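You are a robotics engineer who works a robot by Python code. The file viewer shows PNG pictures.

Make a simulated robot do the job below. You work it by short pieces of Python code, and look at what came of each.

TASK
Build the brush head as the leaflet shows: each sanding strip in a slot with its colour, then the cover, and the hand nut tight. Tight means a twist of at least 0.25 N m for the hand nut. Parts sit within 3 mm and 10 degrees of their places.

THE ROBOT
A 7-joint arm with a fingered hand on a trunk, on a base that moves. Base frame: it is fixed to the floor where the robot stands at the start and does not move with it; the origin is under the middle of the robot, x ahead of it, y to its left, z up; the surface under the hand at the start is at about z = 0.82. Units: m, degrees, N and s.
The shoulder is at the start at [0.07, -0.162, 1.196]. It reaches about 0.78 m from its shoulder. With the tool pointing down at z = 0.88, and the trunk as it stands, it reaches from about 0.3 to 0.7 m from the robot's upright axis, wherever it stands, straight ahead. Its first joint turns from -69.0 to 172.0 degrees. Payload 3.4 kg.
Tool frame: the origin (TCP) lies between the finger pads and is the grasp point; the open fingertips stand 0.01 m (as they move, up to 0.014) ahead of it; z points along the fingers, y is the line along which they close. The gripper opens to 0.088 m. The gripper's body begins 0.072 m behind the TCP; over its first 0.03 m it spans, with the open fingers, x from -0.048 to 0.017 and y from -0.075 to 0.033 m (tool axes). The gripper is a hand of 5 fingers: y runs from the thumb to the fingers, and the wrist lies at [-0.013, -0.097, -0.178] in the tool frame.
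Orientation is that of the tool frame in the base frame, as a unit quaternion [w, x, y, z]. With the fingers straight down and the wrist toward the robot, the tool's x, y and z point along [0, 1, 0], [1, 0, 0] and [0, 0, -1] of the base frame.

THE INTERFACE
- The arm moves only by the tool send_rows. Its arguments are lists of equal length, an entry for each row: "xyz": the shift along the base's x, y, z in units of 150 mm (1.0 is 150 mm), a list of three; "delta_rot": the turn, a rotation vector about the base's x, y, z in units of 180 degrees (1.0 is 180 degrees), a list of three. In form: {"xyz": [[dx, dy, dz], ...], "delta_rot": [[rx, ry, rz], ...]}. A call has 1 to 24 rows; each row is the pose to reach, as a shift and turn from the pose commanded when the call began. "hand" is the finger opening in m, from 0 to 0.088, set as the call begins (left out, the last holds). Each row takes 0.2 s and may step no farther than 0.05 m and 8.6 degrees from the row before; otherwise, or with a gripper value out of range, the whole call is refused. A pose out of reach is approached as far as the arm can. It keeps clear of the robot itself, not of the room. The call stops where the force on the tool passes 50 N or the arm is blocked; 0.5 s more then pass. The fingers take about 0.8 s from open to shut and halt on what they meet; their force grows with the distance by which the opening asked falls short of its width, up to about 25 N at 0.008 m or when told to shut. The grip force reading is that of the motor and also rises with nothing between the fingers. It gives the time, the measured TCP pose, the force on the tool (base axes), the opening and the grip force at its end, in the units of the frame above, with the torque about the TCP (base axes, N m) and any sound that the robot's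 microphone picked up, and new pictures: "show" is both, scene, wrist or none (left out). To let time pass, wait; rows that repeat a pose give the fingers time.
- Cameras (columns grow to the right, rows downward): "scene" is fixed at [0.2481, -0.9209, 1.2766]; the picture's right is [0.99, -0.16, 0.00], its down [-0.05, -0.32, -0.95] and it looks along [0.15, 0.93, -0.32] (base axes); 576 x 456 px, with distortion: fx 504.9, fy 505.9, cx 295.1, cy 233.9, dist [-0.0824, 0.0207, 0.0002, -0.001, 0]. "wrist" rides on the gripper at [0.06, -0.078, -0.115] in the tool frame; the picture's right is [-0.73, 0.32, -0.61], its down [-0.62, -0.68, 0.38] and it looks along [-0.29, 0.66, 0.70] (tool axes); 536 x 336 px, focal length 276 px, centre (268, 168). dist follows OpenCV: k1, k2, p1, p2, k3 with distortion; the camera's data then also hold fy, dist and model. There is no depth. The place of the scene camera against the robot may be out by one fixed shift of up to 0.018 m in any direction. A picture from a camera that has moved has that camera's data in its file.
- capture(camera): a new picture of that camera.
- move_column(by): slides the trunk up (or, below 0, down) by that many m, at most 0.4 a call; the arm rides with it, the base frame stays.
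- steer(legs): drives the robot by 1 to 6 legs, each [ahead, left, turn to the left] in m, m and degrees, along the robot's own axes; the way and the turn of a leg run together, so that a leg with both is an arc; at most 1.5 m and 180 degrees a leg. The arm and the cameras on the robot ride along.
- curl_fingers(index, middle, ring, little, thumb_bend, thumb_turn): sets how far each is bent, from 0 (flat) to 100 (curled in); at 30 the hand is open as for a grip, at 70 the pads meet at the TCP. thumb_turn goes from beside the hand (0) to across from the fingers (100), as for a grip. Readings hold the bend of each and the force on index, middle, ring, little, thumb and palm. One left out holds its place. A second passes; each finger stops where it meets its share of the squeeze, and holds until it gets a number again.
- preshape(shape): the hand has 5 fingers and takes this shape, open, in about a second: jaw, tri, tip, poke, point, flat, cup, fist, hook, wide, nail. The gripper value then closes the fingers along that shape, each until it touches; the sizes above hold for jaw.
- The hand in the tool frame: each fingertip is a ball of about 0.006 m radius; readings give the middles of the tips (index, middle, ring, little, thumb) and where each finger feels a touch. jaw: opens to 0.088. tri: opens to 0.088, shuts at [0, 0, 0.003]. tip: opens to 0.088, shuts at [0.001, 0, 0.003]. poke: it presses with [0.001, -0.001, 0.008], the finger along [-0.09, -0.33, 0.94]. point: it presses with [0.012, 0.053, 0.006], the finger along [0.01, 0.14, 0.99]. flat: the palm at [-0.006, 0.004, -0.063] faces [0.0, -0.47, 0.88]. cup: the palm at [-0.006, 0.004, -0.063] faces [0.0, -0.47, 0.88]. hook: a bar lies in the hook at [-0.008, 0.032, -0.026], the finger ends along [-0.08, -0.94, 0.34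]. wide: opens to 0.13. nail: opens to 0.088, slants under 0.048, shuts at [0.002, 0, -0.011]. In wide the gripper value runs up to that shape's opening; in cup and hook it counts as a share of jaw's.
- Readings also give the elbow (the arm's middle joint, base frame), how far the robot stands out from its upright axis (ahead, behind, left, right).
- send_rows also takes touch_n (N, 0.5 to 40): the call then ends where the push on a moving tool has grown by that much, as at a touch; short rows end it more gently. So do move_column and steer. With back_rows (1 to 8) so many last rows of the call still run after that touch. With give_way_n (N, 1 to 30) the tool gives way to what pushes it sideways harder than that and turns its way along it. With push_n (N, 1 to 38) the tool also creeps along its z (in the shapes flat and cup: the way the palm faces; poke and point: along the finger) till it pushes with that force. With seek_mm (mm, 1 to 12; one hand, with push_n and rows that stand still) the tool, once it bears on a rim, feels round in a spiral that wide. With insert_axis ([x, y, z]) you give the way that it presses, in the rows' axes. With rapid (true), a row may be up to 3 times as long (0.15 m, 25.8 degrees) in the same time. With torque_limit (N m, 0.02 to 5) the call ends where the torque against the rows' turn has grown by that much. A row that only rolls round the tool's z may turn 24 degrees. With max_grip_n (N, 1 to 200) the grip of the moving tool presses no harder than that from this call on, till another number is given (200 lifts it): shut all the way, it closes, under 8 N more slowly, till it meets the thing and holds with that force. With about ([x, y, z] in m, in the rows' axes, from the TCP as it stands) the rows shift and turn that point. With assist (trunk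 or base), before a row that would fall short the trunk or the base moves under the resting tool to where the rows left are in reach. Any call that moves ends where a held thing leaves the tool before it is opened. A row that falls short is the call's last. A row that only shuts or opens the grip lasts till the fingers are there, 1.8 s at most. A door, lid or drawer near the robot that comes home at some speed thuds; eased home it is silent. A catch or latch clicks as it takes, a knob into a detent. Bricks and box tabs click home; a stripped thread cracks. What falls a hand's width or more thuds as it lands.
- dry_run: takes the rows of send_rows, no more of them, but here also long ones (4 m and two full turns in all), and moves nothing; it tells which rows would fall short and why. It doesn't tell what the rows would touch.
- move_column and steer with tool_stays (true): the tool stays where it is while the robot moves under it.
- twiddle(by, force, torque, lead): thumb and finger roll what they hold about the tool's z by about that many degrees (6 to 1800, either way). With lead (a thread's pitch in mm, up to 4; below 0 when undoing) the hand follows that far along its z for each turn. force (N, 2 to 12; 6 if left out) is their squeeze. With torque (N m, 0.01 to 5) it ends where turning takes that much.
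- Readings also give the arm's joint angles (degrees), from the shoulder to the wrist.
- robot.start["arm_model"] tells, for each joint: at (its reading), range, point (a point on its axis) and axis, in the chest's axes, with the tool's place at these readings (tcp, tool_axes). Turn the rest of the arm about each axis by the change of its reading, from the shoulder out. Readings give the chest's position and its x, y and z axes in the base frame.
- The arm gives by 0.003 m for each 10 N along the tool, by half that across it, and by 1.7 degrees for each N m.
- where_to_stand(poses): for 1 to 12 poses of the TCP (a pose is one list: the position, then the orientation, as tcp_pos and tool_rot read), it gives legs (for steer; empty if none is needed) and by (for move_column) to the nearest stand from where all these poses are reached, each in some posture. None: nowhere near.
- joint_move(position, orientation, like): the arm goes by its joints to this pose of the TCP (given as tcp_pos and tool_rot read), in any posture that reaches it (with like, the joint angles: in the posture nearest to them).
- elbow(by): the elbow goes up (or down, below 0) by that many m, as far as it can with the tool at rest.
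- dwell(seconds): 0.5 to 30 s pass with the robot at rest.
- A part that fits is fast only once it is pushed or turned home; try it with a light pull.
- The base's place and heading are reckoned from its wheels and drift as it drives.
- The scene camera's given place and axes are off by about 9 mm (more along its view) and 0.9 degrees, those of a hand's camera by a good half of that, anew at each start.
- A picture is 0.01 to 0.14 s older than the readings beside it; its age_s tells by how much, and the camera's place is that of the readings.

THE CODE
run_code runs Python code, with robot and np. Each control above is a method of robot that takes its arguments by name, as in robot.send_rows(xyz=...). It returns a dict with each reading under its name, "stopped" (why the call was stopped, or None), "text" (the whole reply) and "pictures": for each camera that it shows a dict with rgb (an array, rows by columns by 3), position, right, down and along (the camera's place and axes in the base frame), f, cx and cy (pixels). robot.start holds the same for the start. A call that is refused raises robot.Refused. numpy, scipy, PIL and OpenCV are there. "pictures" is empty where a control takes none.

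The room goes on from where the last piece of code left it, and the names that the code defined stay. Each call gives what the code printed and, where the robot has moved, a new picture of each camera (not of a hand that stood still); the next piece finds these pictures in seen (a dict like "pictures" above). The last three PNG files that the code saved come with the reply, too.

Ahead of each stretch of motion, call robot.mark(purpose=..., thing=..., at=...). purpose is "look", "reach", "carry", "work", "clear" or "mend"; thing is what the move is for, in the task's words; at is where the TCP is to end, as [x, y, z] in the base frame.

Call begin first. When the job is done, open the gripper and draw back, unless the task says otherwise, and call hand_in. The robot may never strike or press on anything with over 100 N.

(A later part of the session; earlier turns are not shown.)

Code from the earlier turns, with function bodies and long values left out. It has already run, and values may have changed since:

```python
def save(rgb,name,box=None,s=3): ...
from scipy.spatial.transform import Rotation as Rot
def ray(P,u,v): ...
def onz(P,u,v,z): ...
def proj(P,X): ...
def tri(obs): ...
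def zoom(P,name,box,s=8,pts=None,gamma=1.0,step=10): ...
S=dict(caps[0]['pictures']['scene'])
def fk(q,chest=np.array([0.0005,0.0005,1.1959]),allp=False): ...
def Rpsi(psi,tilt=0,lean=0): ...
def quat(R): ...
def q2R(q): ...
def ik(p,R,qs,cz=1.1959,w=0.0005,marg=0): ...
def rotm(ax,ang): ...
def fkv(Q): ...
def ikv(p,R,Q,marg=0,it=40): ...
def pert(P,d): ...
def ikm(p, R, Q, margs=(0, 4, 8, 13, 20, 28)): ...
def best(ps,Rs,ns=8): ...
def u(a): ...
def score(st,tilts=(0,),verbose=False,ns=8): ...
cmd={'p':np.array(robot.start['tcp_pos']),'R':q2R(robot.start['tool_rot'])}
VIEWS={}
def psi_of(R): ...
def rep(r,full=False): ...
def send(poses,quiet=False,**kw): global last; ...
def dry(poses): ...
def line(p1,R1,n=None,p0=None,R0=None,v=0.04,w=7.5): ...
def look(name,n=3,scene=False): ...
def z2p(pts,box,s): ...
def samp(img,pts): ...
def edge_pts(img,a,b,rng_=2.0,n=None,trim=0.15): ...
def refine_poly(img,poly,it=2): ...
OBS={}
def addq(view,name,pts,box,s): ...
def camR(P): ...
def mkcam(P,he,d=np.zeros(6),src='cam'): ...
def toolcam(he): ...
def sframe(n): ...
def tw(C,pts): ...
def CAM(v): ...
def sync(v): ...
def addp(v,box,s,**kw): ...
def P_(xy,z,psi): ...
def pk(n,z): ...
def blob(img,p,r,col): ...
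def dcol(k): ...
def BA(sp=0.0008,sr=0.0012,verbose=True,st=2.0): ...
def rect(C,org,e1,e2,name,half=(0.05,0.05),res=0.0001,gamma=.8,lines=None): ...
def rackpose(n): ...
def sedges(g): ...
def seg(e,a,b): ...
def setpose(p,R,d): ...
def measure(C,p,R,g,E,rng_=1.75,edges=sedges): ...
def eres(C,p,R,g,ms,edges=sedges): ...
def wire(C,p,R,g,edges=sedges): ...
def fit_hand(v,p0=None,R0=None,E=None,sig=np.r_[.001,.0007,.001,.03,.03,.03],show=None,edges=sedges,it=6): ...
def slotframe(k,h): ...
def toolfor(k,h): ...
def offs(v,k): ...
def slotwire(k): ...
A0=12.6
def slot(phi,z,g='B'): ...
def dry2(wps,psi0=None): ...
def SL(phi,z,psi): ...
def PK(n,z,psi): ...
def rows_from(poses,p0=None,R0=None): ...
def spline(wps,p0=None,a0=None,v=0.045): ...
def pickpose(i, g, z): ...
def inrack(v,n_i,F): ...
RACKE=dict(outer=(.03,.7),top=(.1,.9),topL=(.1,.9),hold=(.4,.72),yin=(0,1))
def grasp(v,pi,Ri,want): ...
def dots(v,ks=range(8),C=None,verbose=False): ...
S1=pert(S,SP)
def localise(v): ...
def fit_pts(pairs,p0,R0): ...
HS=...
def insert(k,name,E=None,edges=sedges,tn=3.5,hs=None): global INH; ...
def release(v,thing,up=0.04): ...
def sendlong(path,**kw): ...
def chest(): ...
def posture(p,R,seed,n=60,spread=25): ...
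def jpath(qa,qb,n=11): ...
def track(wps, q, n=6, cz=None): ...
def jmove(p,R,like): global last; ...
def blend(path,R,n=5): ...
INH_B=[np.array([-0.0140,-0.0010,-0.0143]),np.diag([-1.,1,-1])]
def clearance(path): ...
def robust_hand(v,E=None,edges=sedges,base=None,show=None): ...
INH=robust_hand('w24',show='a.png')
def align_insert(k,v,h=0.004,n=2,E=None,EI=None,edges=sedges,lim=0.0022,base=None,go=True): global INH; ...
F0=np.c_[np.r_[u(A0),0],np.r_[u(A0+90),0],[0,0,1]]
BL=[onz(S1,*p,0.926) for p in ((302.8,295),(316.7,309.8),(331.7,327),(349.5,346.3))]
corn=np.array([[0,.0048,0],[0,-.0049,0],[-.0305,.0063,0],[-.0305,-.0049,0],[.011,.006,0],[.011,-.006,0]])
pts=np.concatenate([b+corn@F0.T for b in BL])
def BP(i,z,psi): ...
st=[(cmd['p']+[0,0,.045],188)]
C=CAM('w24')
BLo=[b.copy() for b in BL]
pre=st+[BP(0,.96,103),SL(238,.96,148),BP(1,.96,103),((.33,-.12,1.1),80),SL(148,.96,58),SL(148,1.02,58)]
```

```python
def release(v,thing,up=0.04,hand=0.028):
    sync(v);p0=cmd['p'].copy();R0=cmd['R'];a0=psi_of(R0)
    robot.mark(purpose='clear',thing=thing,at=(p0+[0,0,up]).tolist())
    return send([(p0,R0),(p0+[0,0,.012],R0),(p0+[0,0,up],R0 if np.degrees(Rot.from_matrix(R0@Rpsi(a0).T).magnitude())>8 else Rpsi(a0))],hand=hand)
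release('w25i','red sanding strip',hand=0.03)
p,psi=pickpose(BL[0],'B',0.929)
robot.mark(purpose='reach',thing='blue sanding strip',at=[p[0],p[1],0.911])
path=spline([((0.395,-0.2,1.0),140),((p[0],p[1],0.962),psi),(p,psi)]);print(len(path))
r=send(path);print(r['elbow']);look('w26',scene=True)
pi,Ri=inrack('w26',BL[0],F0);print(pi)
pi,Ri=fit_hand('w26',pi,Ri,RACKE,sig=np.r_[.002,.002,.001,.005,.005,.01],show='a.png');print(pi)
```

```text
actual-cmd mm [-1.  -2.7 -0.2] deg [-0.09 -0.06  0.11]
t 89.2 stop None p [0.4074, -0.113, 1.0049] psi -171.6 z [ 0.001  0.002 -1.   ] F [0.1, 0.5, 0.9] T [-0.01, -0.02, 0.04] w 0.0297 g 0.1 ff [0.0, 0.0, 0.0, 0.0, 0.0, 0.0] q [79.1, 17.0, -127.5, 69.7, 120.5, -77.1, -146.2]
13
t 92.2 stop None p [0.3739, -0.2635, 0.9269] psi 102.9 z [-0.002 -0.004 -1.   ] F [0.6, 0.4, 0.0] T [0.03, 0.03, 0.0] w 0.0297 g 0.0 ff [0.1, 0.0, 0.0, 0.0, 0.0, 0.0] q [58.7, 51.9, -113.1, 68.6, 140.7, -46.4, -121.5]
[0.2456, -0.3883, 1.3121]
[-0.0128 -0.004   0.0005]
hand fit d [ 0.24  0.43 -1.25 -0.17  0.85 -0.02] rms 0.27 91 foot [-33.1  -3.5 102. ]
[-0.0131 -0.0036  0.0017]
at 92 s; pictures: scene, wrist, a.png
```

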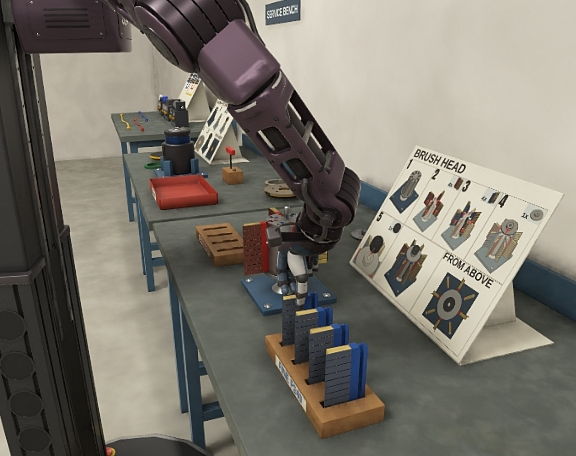

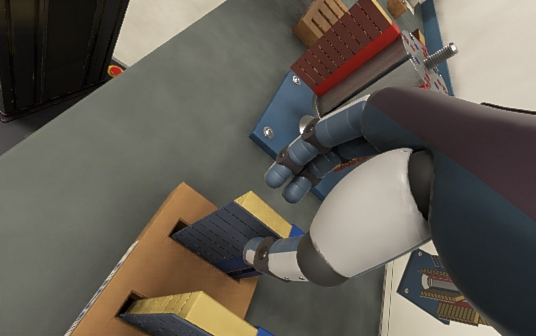

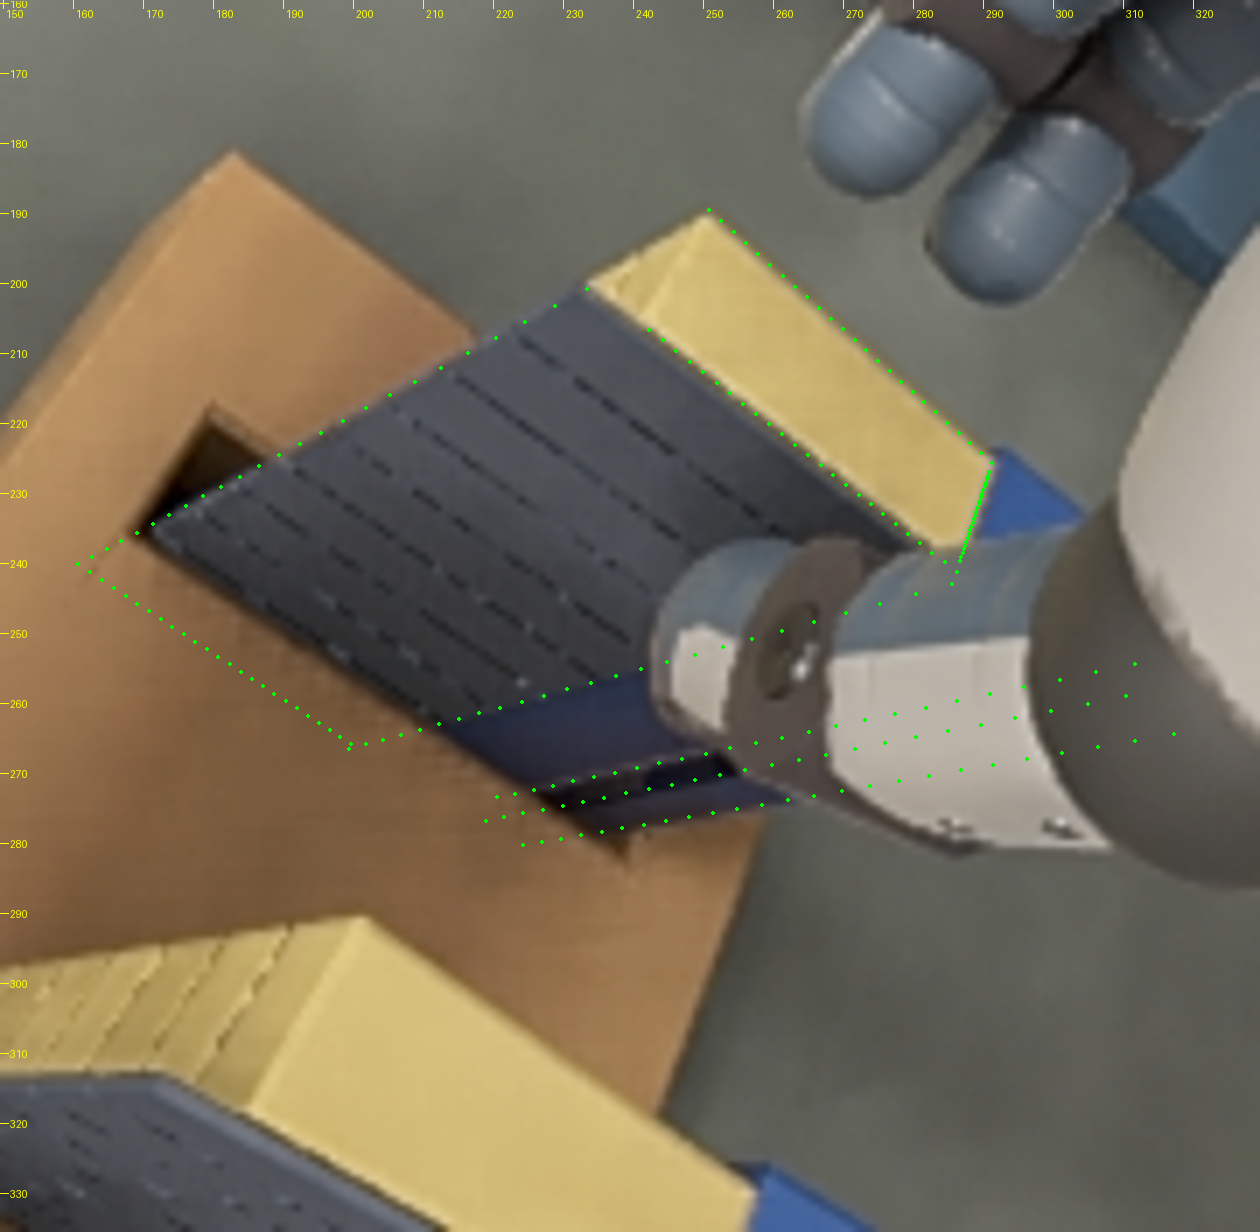

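```python
def grasp(v,pi,Ri,want,force=10):
    sync(v);R=cmd['R'].copy();p=cmd['p']+R@(pi-want[0])
    send([(cmd['p']+(p-cmd['p'])*[1,1,.65],R),(p,R)],quiet=True)
    r=send([(p,R)],hand=0.0,max_grip_n=force);print(r.get('touch'))
    assert r['gripper_width']>0.003 and min(r['finger forces'][:2])>1
    return r
grasp('w26',pi,Ri,INH_B)
INH_E=[np.array([-0.0145,-0.0005,-0.0135]),INH_B[1]@Rot.from_euler('y',1.0,degrees=True).as_matrix()]
INH=[INH_E[0].copy(),INH_E[1].copy()]
p,R=toolfor(5,0.013);p0=cmd['p'].copy()
up=[(p0+[0,0,d],cmd['R']) for d in (0.012,0.035,0.075,0.118)]
path=up+blend(spline([((.366,-.22,1.078),115),((.358,-.14,1.088),140),(p,psi_of(R))],p0=up[-1][0],a0=psi),R);print(len(path),clearance(path));assert clearance(path)>0.008
dry(path+[toolfor(5,-.1)])
robot.mark(purpose='carry',thing='blue sanding strip',at=toolfor(5,-.1)[0].tolist())
send(path);look('w27',scene=True)
INH=robust_hand('w27',show='a.png');localise('w27');e=offs('w27',5);sync('w27')
```

```text
actual-cmd mm [ 0.1  2.7 -2.3] deg [-0.3   0.08  0.28]
t 94.5 stop None p [0.372, -0.2674, 0.9093] psi 102.9 z [ 0.    -0.004 -1.   ] F [0.0, 1.3, -0.2] T [0.02, 0.01, 0.0] w 0.0078 g 9.9 ff [4.2, 4.6, 0.1, 0.0, 8.6, 0.1] q [55.4, 49.7, -111.1, 63.4, 141.9, -47.7, -124.5]
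[[0.0078, 0.0061, 0.0036], [-0.007, 0.0058, 0.0028], None, None, [-0.0004, -0.006, 0.0017]]
11 0.013
every row is in reach
fingertips at the last pose, as now bent (base frame): [[0.344, -0.105, 0.962], [0.352, -0.094, 0.962], [0.373, -0.091, 1.014], [0.379, -0.084, 1.02], [0.365, -0.11, 0.963]]
t 97.3 stop None p [0.3554, -0.1027, 1.0778] psi 147.5 z [ 0.005  0.021 -1.   ] F [-0.4, 0.4, -0.5] T [-0.03, 0.03, 0.02] w 0.0068 g 10.0 ff [4.8, 4.7, 0.1, 0.0, 9.4, 0.0] q [81.9, 40.3, -113.7, 100.5, 119.5, -63.9, -102.8]
hand fit d [ 0.09  0.11 -0.15 -0.04  0.03 -0.06] rms 0.21 181 foot [-33.7  -0.7  85. ]
score 39.7 in hand [-13.3   0.  -15.2] deg [-0.3  0.5 -0.4]
dots [0, 1, 6, 7] shift [ 0.3  -1.11]
foot in slot frame mm (inward, side, up) [ 0.12 -0.59 17.64] deg [ 0.06 -0.67 -0.54]
actual-cmd mm [ 0.9 -0.3  2.7] deg [ 0.35  0.22 -0.12]
at 97 s; pictures: scene, wrist, a.png
```

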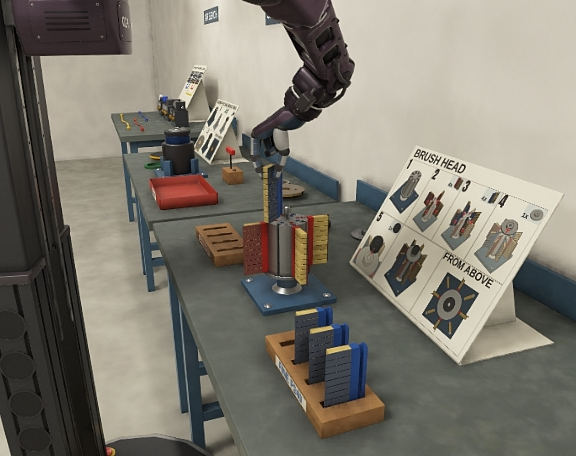

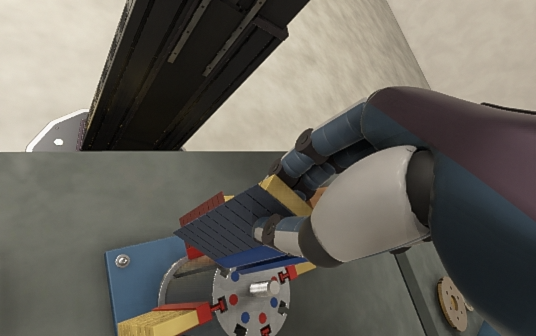

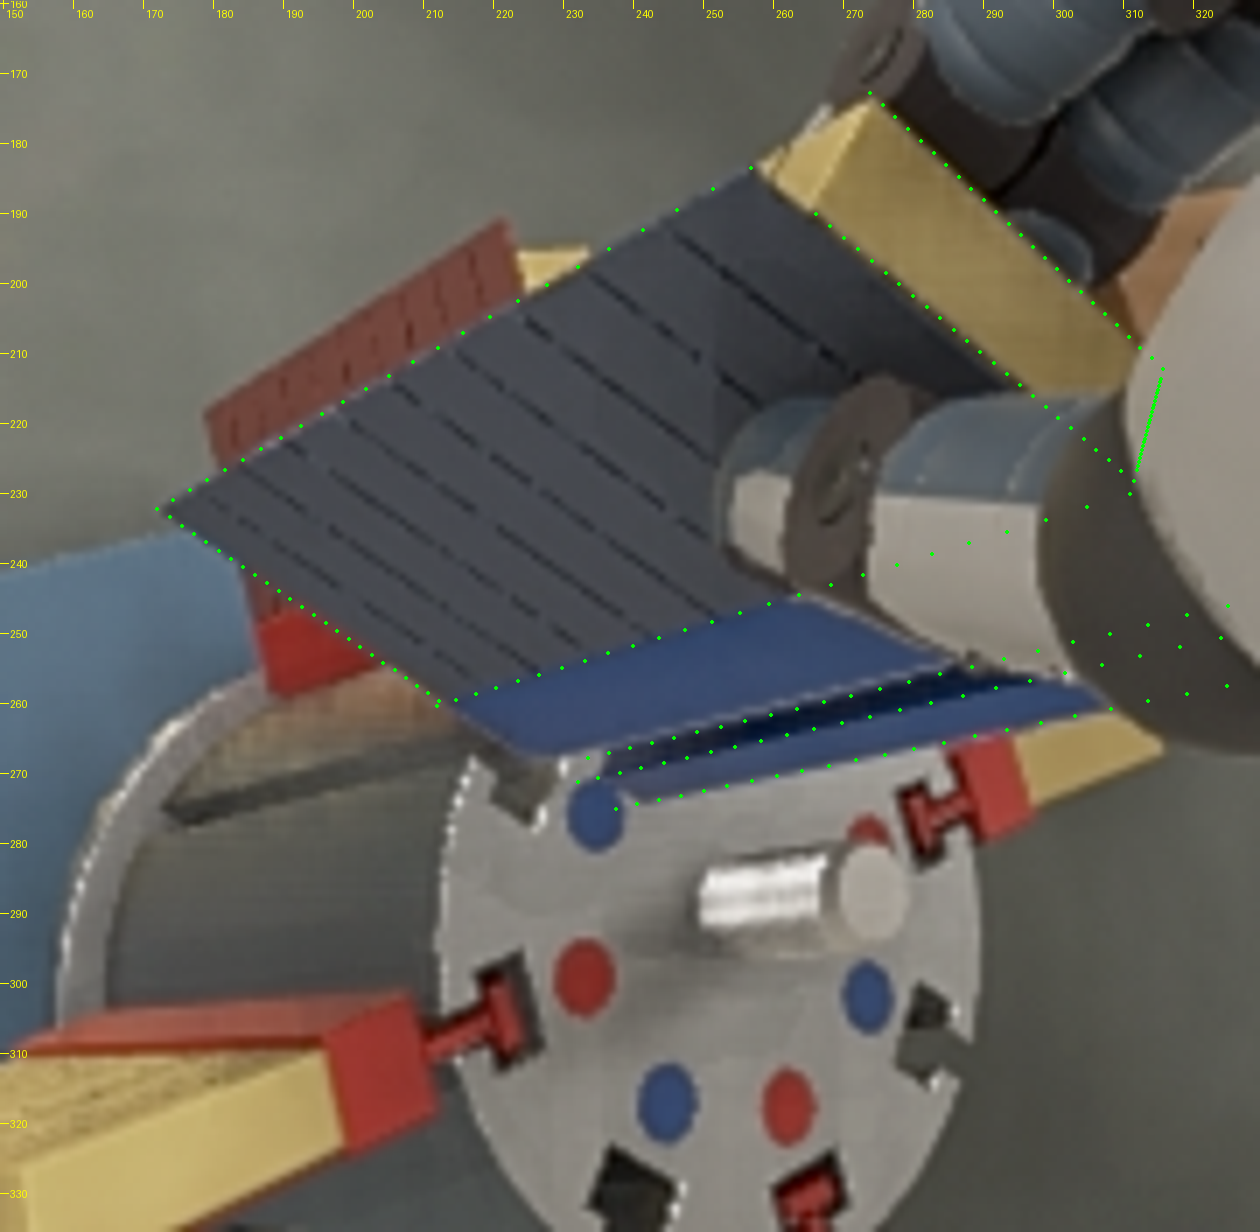

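```python
align_insert(5,'w28',h=0.005,n=2)
```

```text
t 98.0 stop None p [0.3561, -0.1036, 1.0655] psi 147.9 z [-0.     0.009 -1.   ] F [-0.3, 0.4, 0.2] T [0.0, -0.02, 0.0] w 0.0068 g 9.6 ff [4.8, 4.7, 0.1, 0.0, 9.4, 0.0] q [80.3, 39.2, -113.9, 98.5, 118.6, -63.9, -103.6]
hand fit d [ 0.05  0.07 -0.09 -0.03  0.02 -0.04] rms 0.22 179 foot [-33.8  -0.7  84.9]
score 39.5 in hand [-13.3   0.1 -15.2] deg [-0.3  0.4 -0.5]
turned in hand by 0.1
dots [0, 1, 6, 7] shift [ 1.86 -0.81]
foot in slot frame mm (inward, side, up) [-0.82 -1.05  3.79] deg [-0.07 -0.09 -0.07]
actual-cmd mm [ 0.3 -1.3 -1.3] deg [-0.05 -0.07 -0.03]
t 103.8 stop stopped in row 18: the force on the tool changed by as much as was asked; the commanded pose now lies on the row's line, as far along as the tool got p [0.356, -0.1017, 0.9592] psi 147.9 z [ 0.001  0.01  -1.   ] F [-0.5, -0.5, 0.8] T [0.01, 0.0, 0.0] w 0.0073 g 10.4 ff [5.2, 4.5, 0.1, 0.0, 9.6, 0.0] q [66.8, 31.2, -115.4, 80.0, 117.6, -58.6, -115.3]
hand fit d [ 0.84  0.36 -0.42 -0.11  0.34  0.24] rms 0.16 104 foot [-34.   -0.4  85.5]
foot in slot frame mm (inward, side, up) [   0.57    0.6  -101.36] deg [-0.15  0.28  0.16]
at 104 s; pictures: scene, wrist, c.png, a.png, b.png
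```

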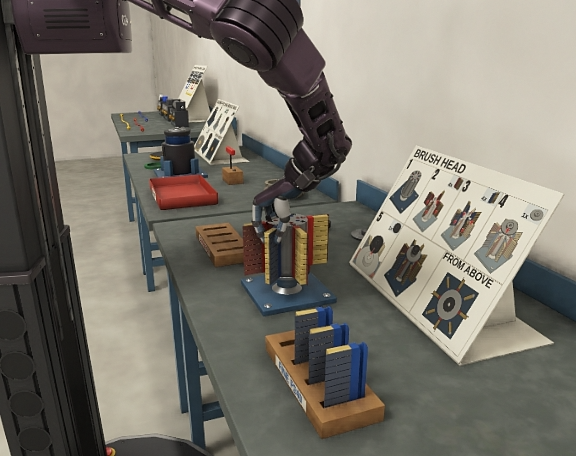

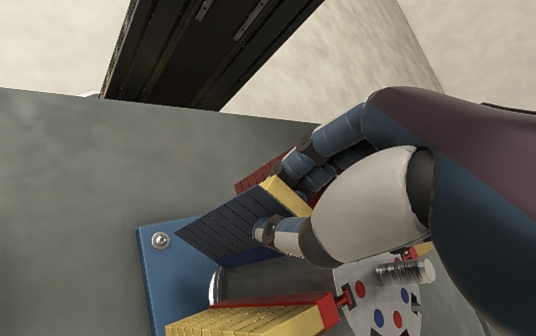

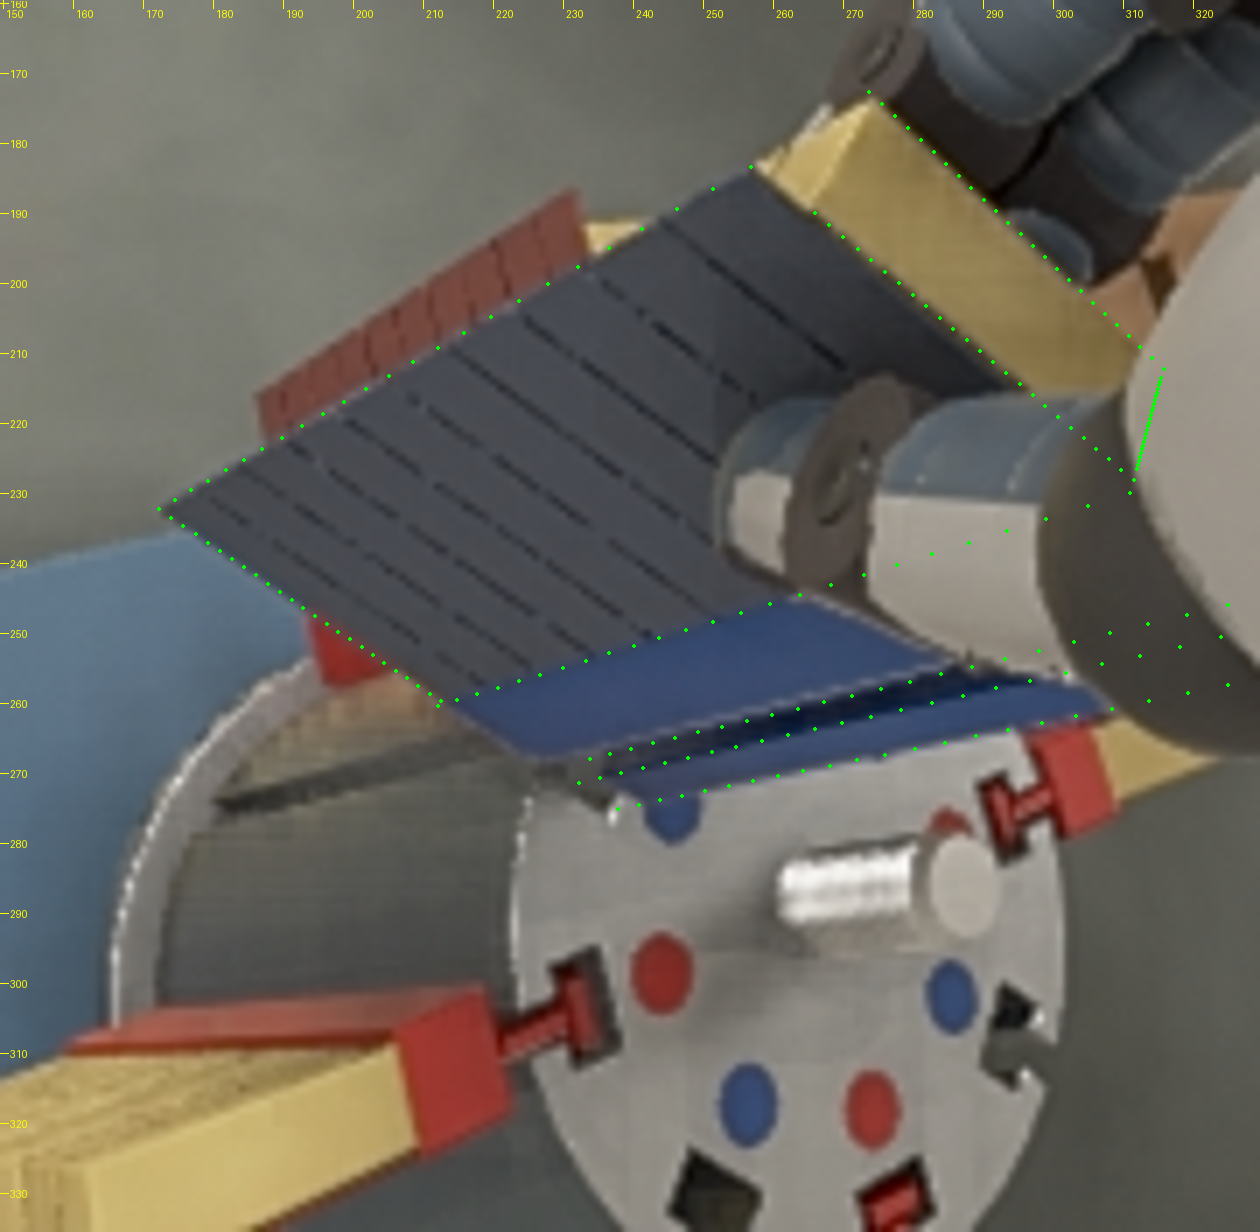

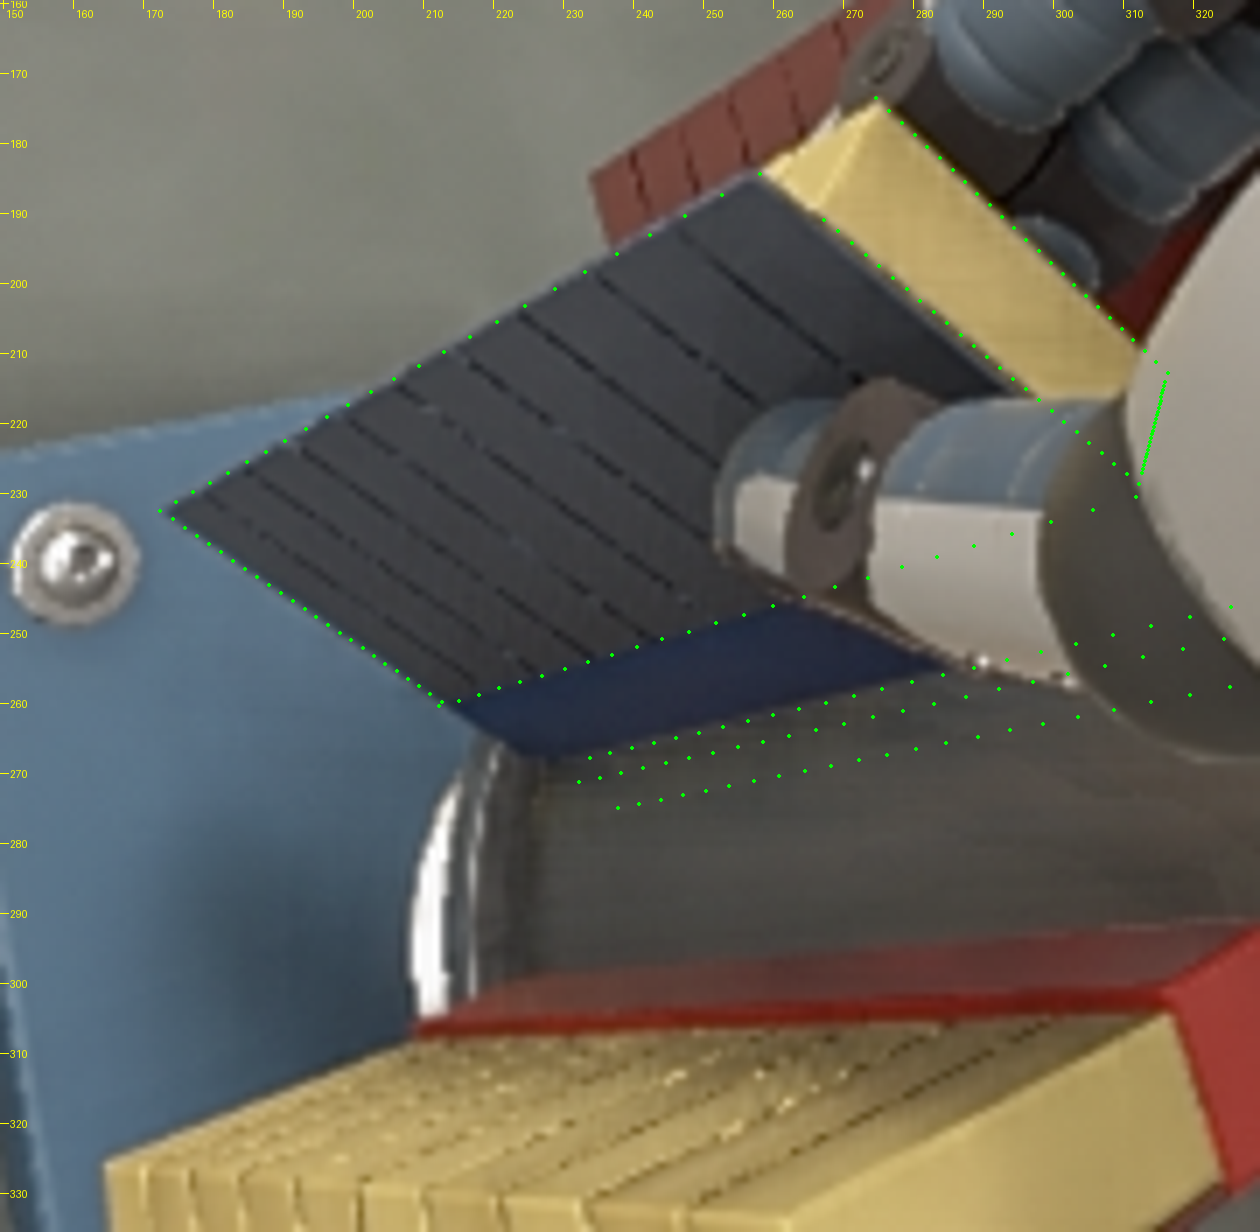

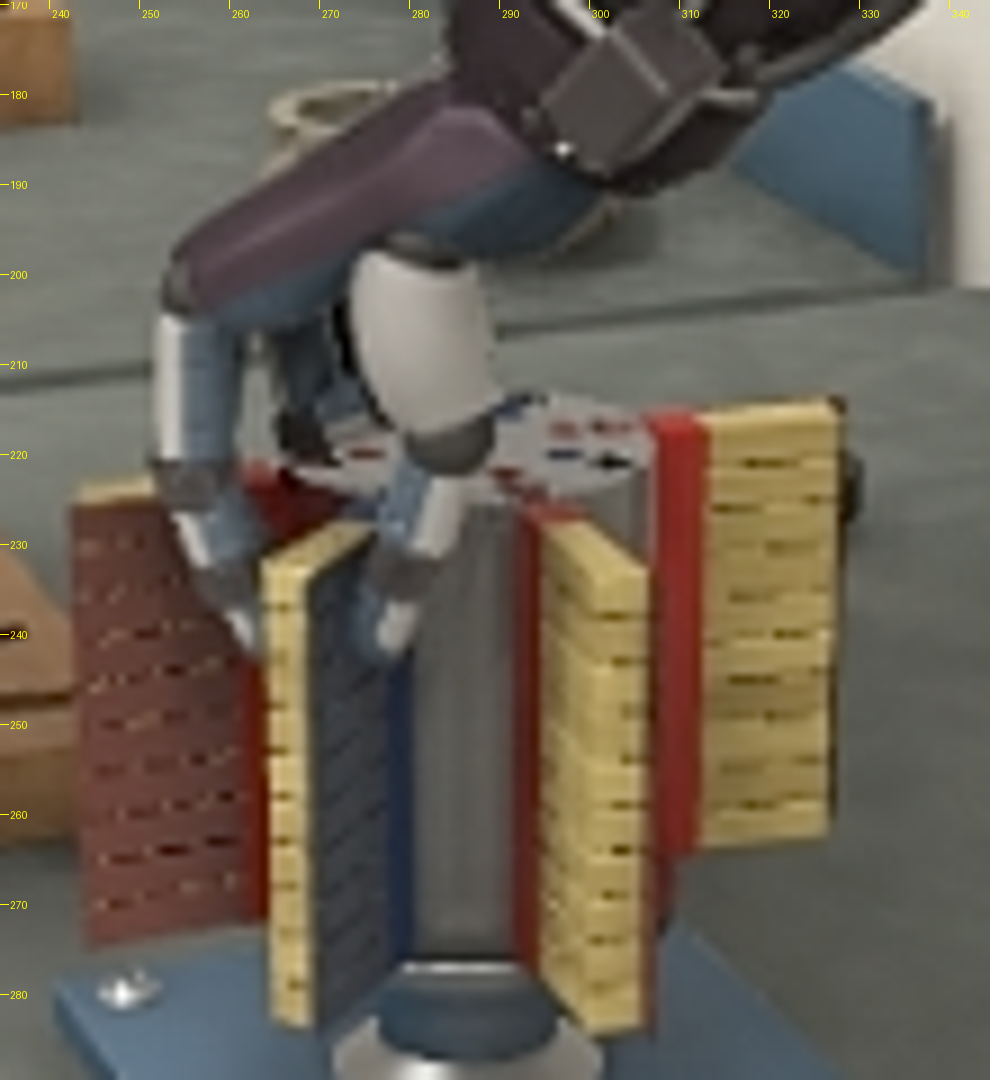

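```python
release('w28i','blue sanding strip',hand=0.026)
p,psi=pickpose(BL[1],'B',0.929)
robot.mark(purpose='reach',thing='blue sanding strip',at=[p[0],p[1],0.911])
path=spline([((0.368,-0.21,1.0),122),((p[0],p[1]+.003,0.962),psi),(p,psi)]);print(len(path))
r=send(path,hand=0.03);print(r['elbow']);look('w29',scene=True)
pi,Ri=inrack('w29',BL[1],F0);print(pi)
pi,Ri=fit_hand('w29',pi,Ri,RACKE,sig=np.r_[.002,.002,.001,.005,.005,.01],show='a.png');print(pi)
```

```text
actual-cmd mm [-0.3 -0.8  1.6] deg [-0.03  0.06  0.06]
t 105.7 stop None p [0.3551, -0.1014, 0.9981] psi 147.9 z [ 0.002  0.001 -1.   ] F [-0.5, 0.7, 0.4] T [0.01, 0.02, 0.03] w 0.0257 g 0.1 ff [0.1, 0.1, 0.0, 0.0, 0.1, 0.1] q [71.5, 34.4, -114.8, 88.2, 116.4, -60.2, -109.3]
8
t 108.3 stop None p [0.383, -0.3177, 0.9303] psi 102.6 z [ 0.002  0.    -1.   ] F [0.0, -0.7, 0.5] T [0.01, 0.0, 0.0] w 0.0292 g 0.0 ff [0.0, 0.0, 0.0, 0.0, 0.1, 0.1] q [53.3, 51.6, -103.4, 54.1, 140.2, -58.7, -129.0]
[0.2386, -0.3887, 1.3006]
[-0.0122  0.001   0.0044]
hand fit d [ 0.4  -1.38 -0.31 -0.03  0.48  0.04] rms 0.34 87 foot [-32.7  -0.5 104.9]
[-0.0126 -0.0004  0.0047]
at 108 s; pictures: scene, wrist, a.png
```

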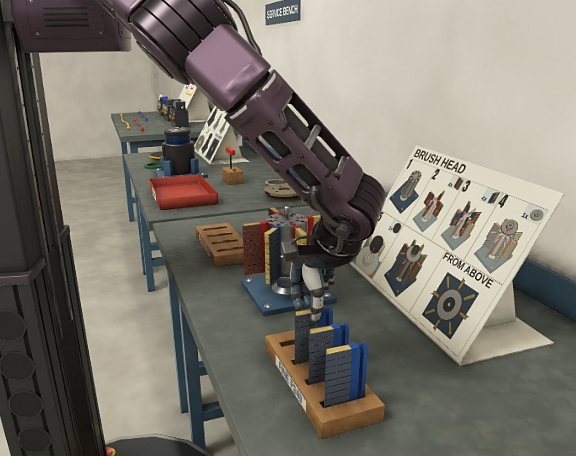

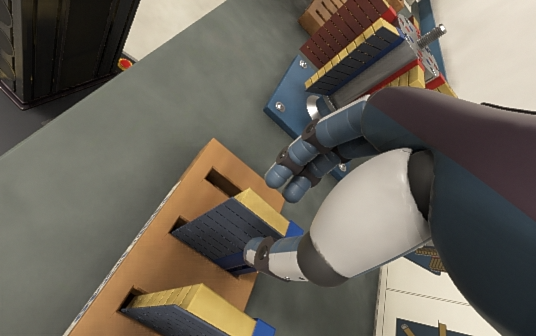

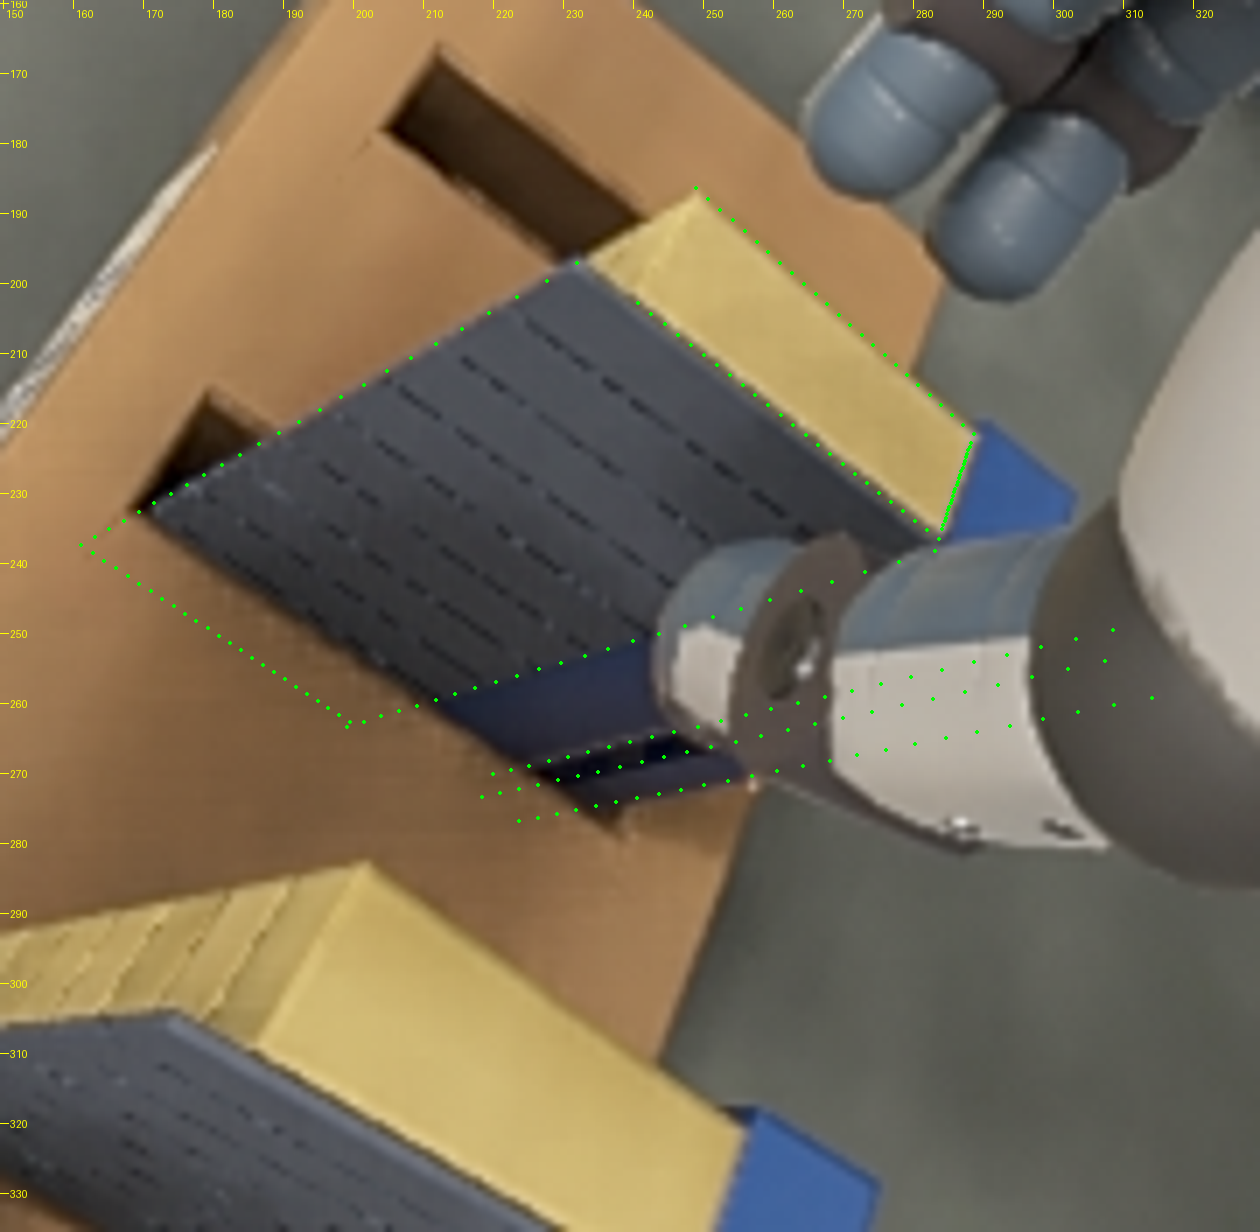

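```python
C=CAM('w29')
print('b3',onz(C,*z2p((745,1128),(150,160),7),0.9262)-F0@corn[0],onz(C,*z2p((368,862),(150,160),7),0.9262)-F0@corn[2],BL[2])
grasp('w29',pi,Ri,INH_B)
INH_E=[np.array([-0.0138,-0.0002,-0.0145]),INH_B[1]@Rot.from_euler('y',0.6,degrees=True).as_matrix()]
INH=[INH_E[0].copy(),INH_E[1].copy()]
p,R=toolfor(3,0.011);p0=cmd['p'].copy()
up=[(p0+[0,0,d],cmd['R']) for d in (0.012,0.035,0.075,0.118)]
path=up+blend(spline([((.368,-.26,1.075),95),((.335,-.12,1.092),72),((.333,-.04,1.088),60),(p,psi_of(R))],p0=up[-1][0],a0=psi),R);print(len(path),clearance(path));assert clearance(path)>0.008
dry(path+[toolfor(3,-.1)])
robot.mark(purpose='carry',thing='blue sanding strip',at=toolfor(3,-.1)[0].tolist())
send(path);look('w30',scene=True)
INH=robust_hand('w30',show='a.png');localise('w30');e=offs('w30',3);sync('w30')
```

```text
b3 [ 0.4091 -0.3677  0.9262] [ 0.4096 -0.3677  0.9262] [ 0.4078 -0.3664  0.9262]
actual-cmd mm [ 1.8 -2.   1.5] deg [ 0.07 -0.18  0.15]
t 110.5 stop None p [0.3811, -0.3174, 0.9098] psi 102.6 z [ 0.002  0.    -1.   ] F [0.7, 0.1, 0.8] T [0.01, 0.0, 0.0] w 0.0057 g 9.7 ff [2.1, 3.5, 0.0, 0.0, 5.7, 0.0] q [50.0, 48.4, -101.7, 48.0, 141.2, -59.8, -132.2]
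[[0.0079, 0.0062, 0.003], [-0.0067, 0.0062, 0.0042], None, None, [-0.0002, -0.006, 0.003]]
13 0.011
every row is in reach
fingertips at the last pose, as now bent (base frame): [[0.334, 0.005, 0.956], [0.345, -0.003, 0.956], [0.348, -0.024, 1.007], [0.355, -0.03, 1.012], [0.328, -0.016, 0.957]]
t 113.8 stop None p [0.3329, -0.0075, 1.0693] psi 57.5 z [ 0.007 -0.004 -1.   ] F [0.8, 0.4, 0.3] T [-0.02, 0.01, 0.0] w 0.0063 g 9.7 ff [4.4, 5.3, 0.0, 0.0, 9.8, 0.0] q [56.7, 43.1, -96.8, 131.0, 27.8, -55.4, 42.3]
hand fit d [ 0.06  0.08 -0.1  -0.03  0.02 -0.04] rms 0.26 187 foot [-34.   -2.7  85.9]
score 40.5 in hand [-15.4   0.6 -14.6] deg [-1.7  1.5 -1.1]
dots [4, 5, 6, 7] shift [-1.01 -0.86]
foot in slot frame mm (inward, side, up) [-2.86 -2.26  7.4 ] deg [-1.73  1.06 -1.27]
actual-cmd mm [-1.9  1.8 -3.4] deg [ 0.05  0.2  -0.16]
at 114 s; pictures: scene, wrist, a.png
```

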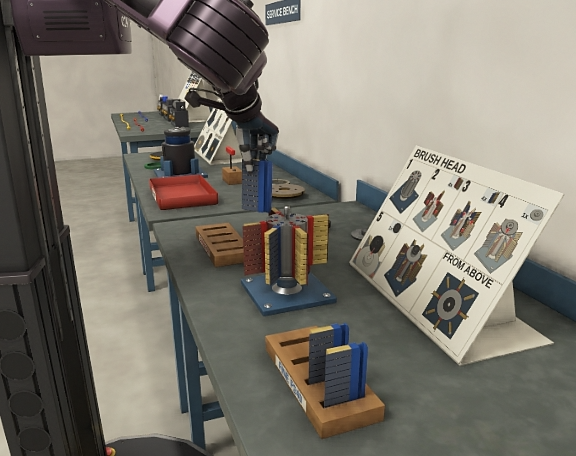

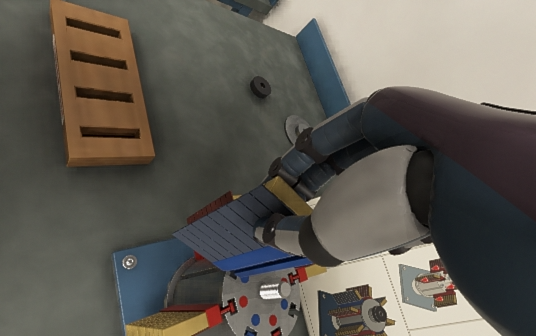

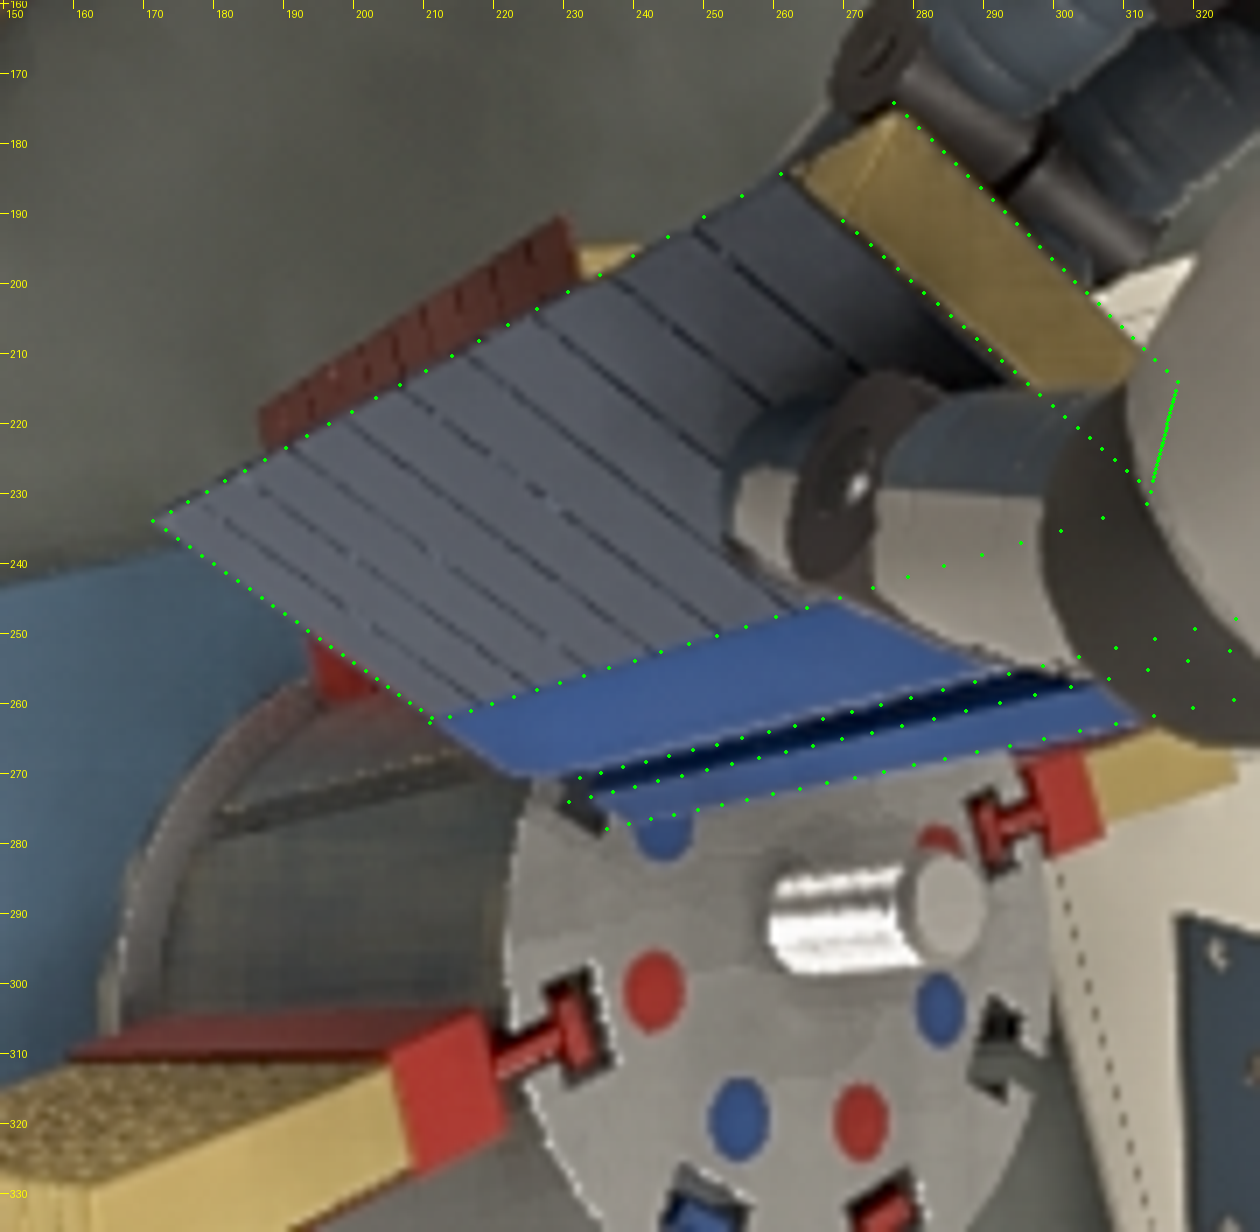

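```python
align_insert(3,'w31',h=0.005,n=3)
```

```text
t 115.4 stop None p [0.336, -0.0098, 1.0673] psi 58.7 z [ 0.032  0.012 -0.999] F [0.4, 0.3, -0.9] T [0.02, -0.03, 0.02] w 0.0068 g 10.0 ff [5.0, 5.4, 0.0, 0.1, 10.0, 0.0] q [56.0, 44.3, -96.9, 130.7, 26.0, -52.9, 41.0]
hand fit d [ 0.07  0.07 -0.1  -0.03  0.04 -0.05] rms 0.27 186 foot [-33.6  -3.3  85.5]
score 40.4 in hand [-15.2  -0.2 -15. ] deg [-1.3  1.6 -2.1]
turned in hand by 1.0
dots [4, 5, 6, 7] shift [-0.33 -0.21]
foot in slot frame mm (inward, side, up) [0.39 0.03 7.01] deg [ 0.21  0.49 -0.92]
actual-cmd mm [ 1.5 -0.1  1.9] deg [0.08 0.34 0.03]
t 118.7 stop stopped in row 10: the force on the tool changed by as much as was asked; the commanded pose now lies on the row's line, as far along as the tool got p [0.332, -0.0091, 1.0169] psi 59.6 z [ 0.039  0.006 -0.999] F [1.1, -0.6, -0.4] T [0.01, 0.02, 0.03] w 0.0068 g 10.1 ff [5.1, 5.3, 0.1, 0.0, 10.3, 0.0] q [50.3, 42.2, -99.3, 122.6, 19.1, -46.9, 40.2]
hand fit d [ 0.19  0.82 -0.51  0.05 -1.78 -0.07] rms 0.25 99 foot [-36.9  -2.5  85.4]
foot in slot frame mm (inward, side, up) [  2.95   1.5  -43.02] deg [ 0.14 -1.91 -0.17]
at 119 s; pictures: scene, wrist, c.png, a.png, b.png
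```

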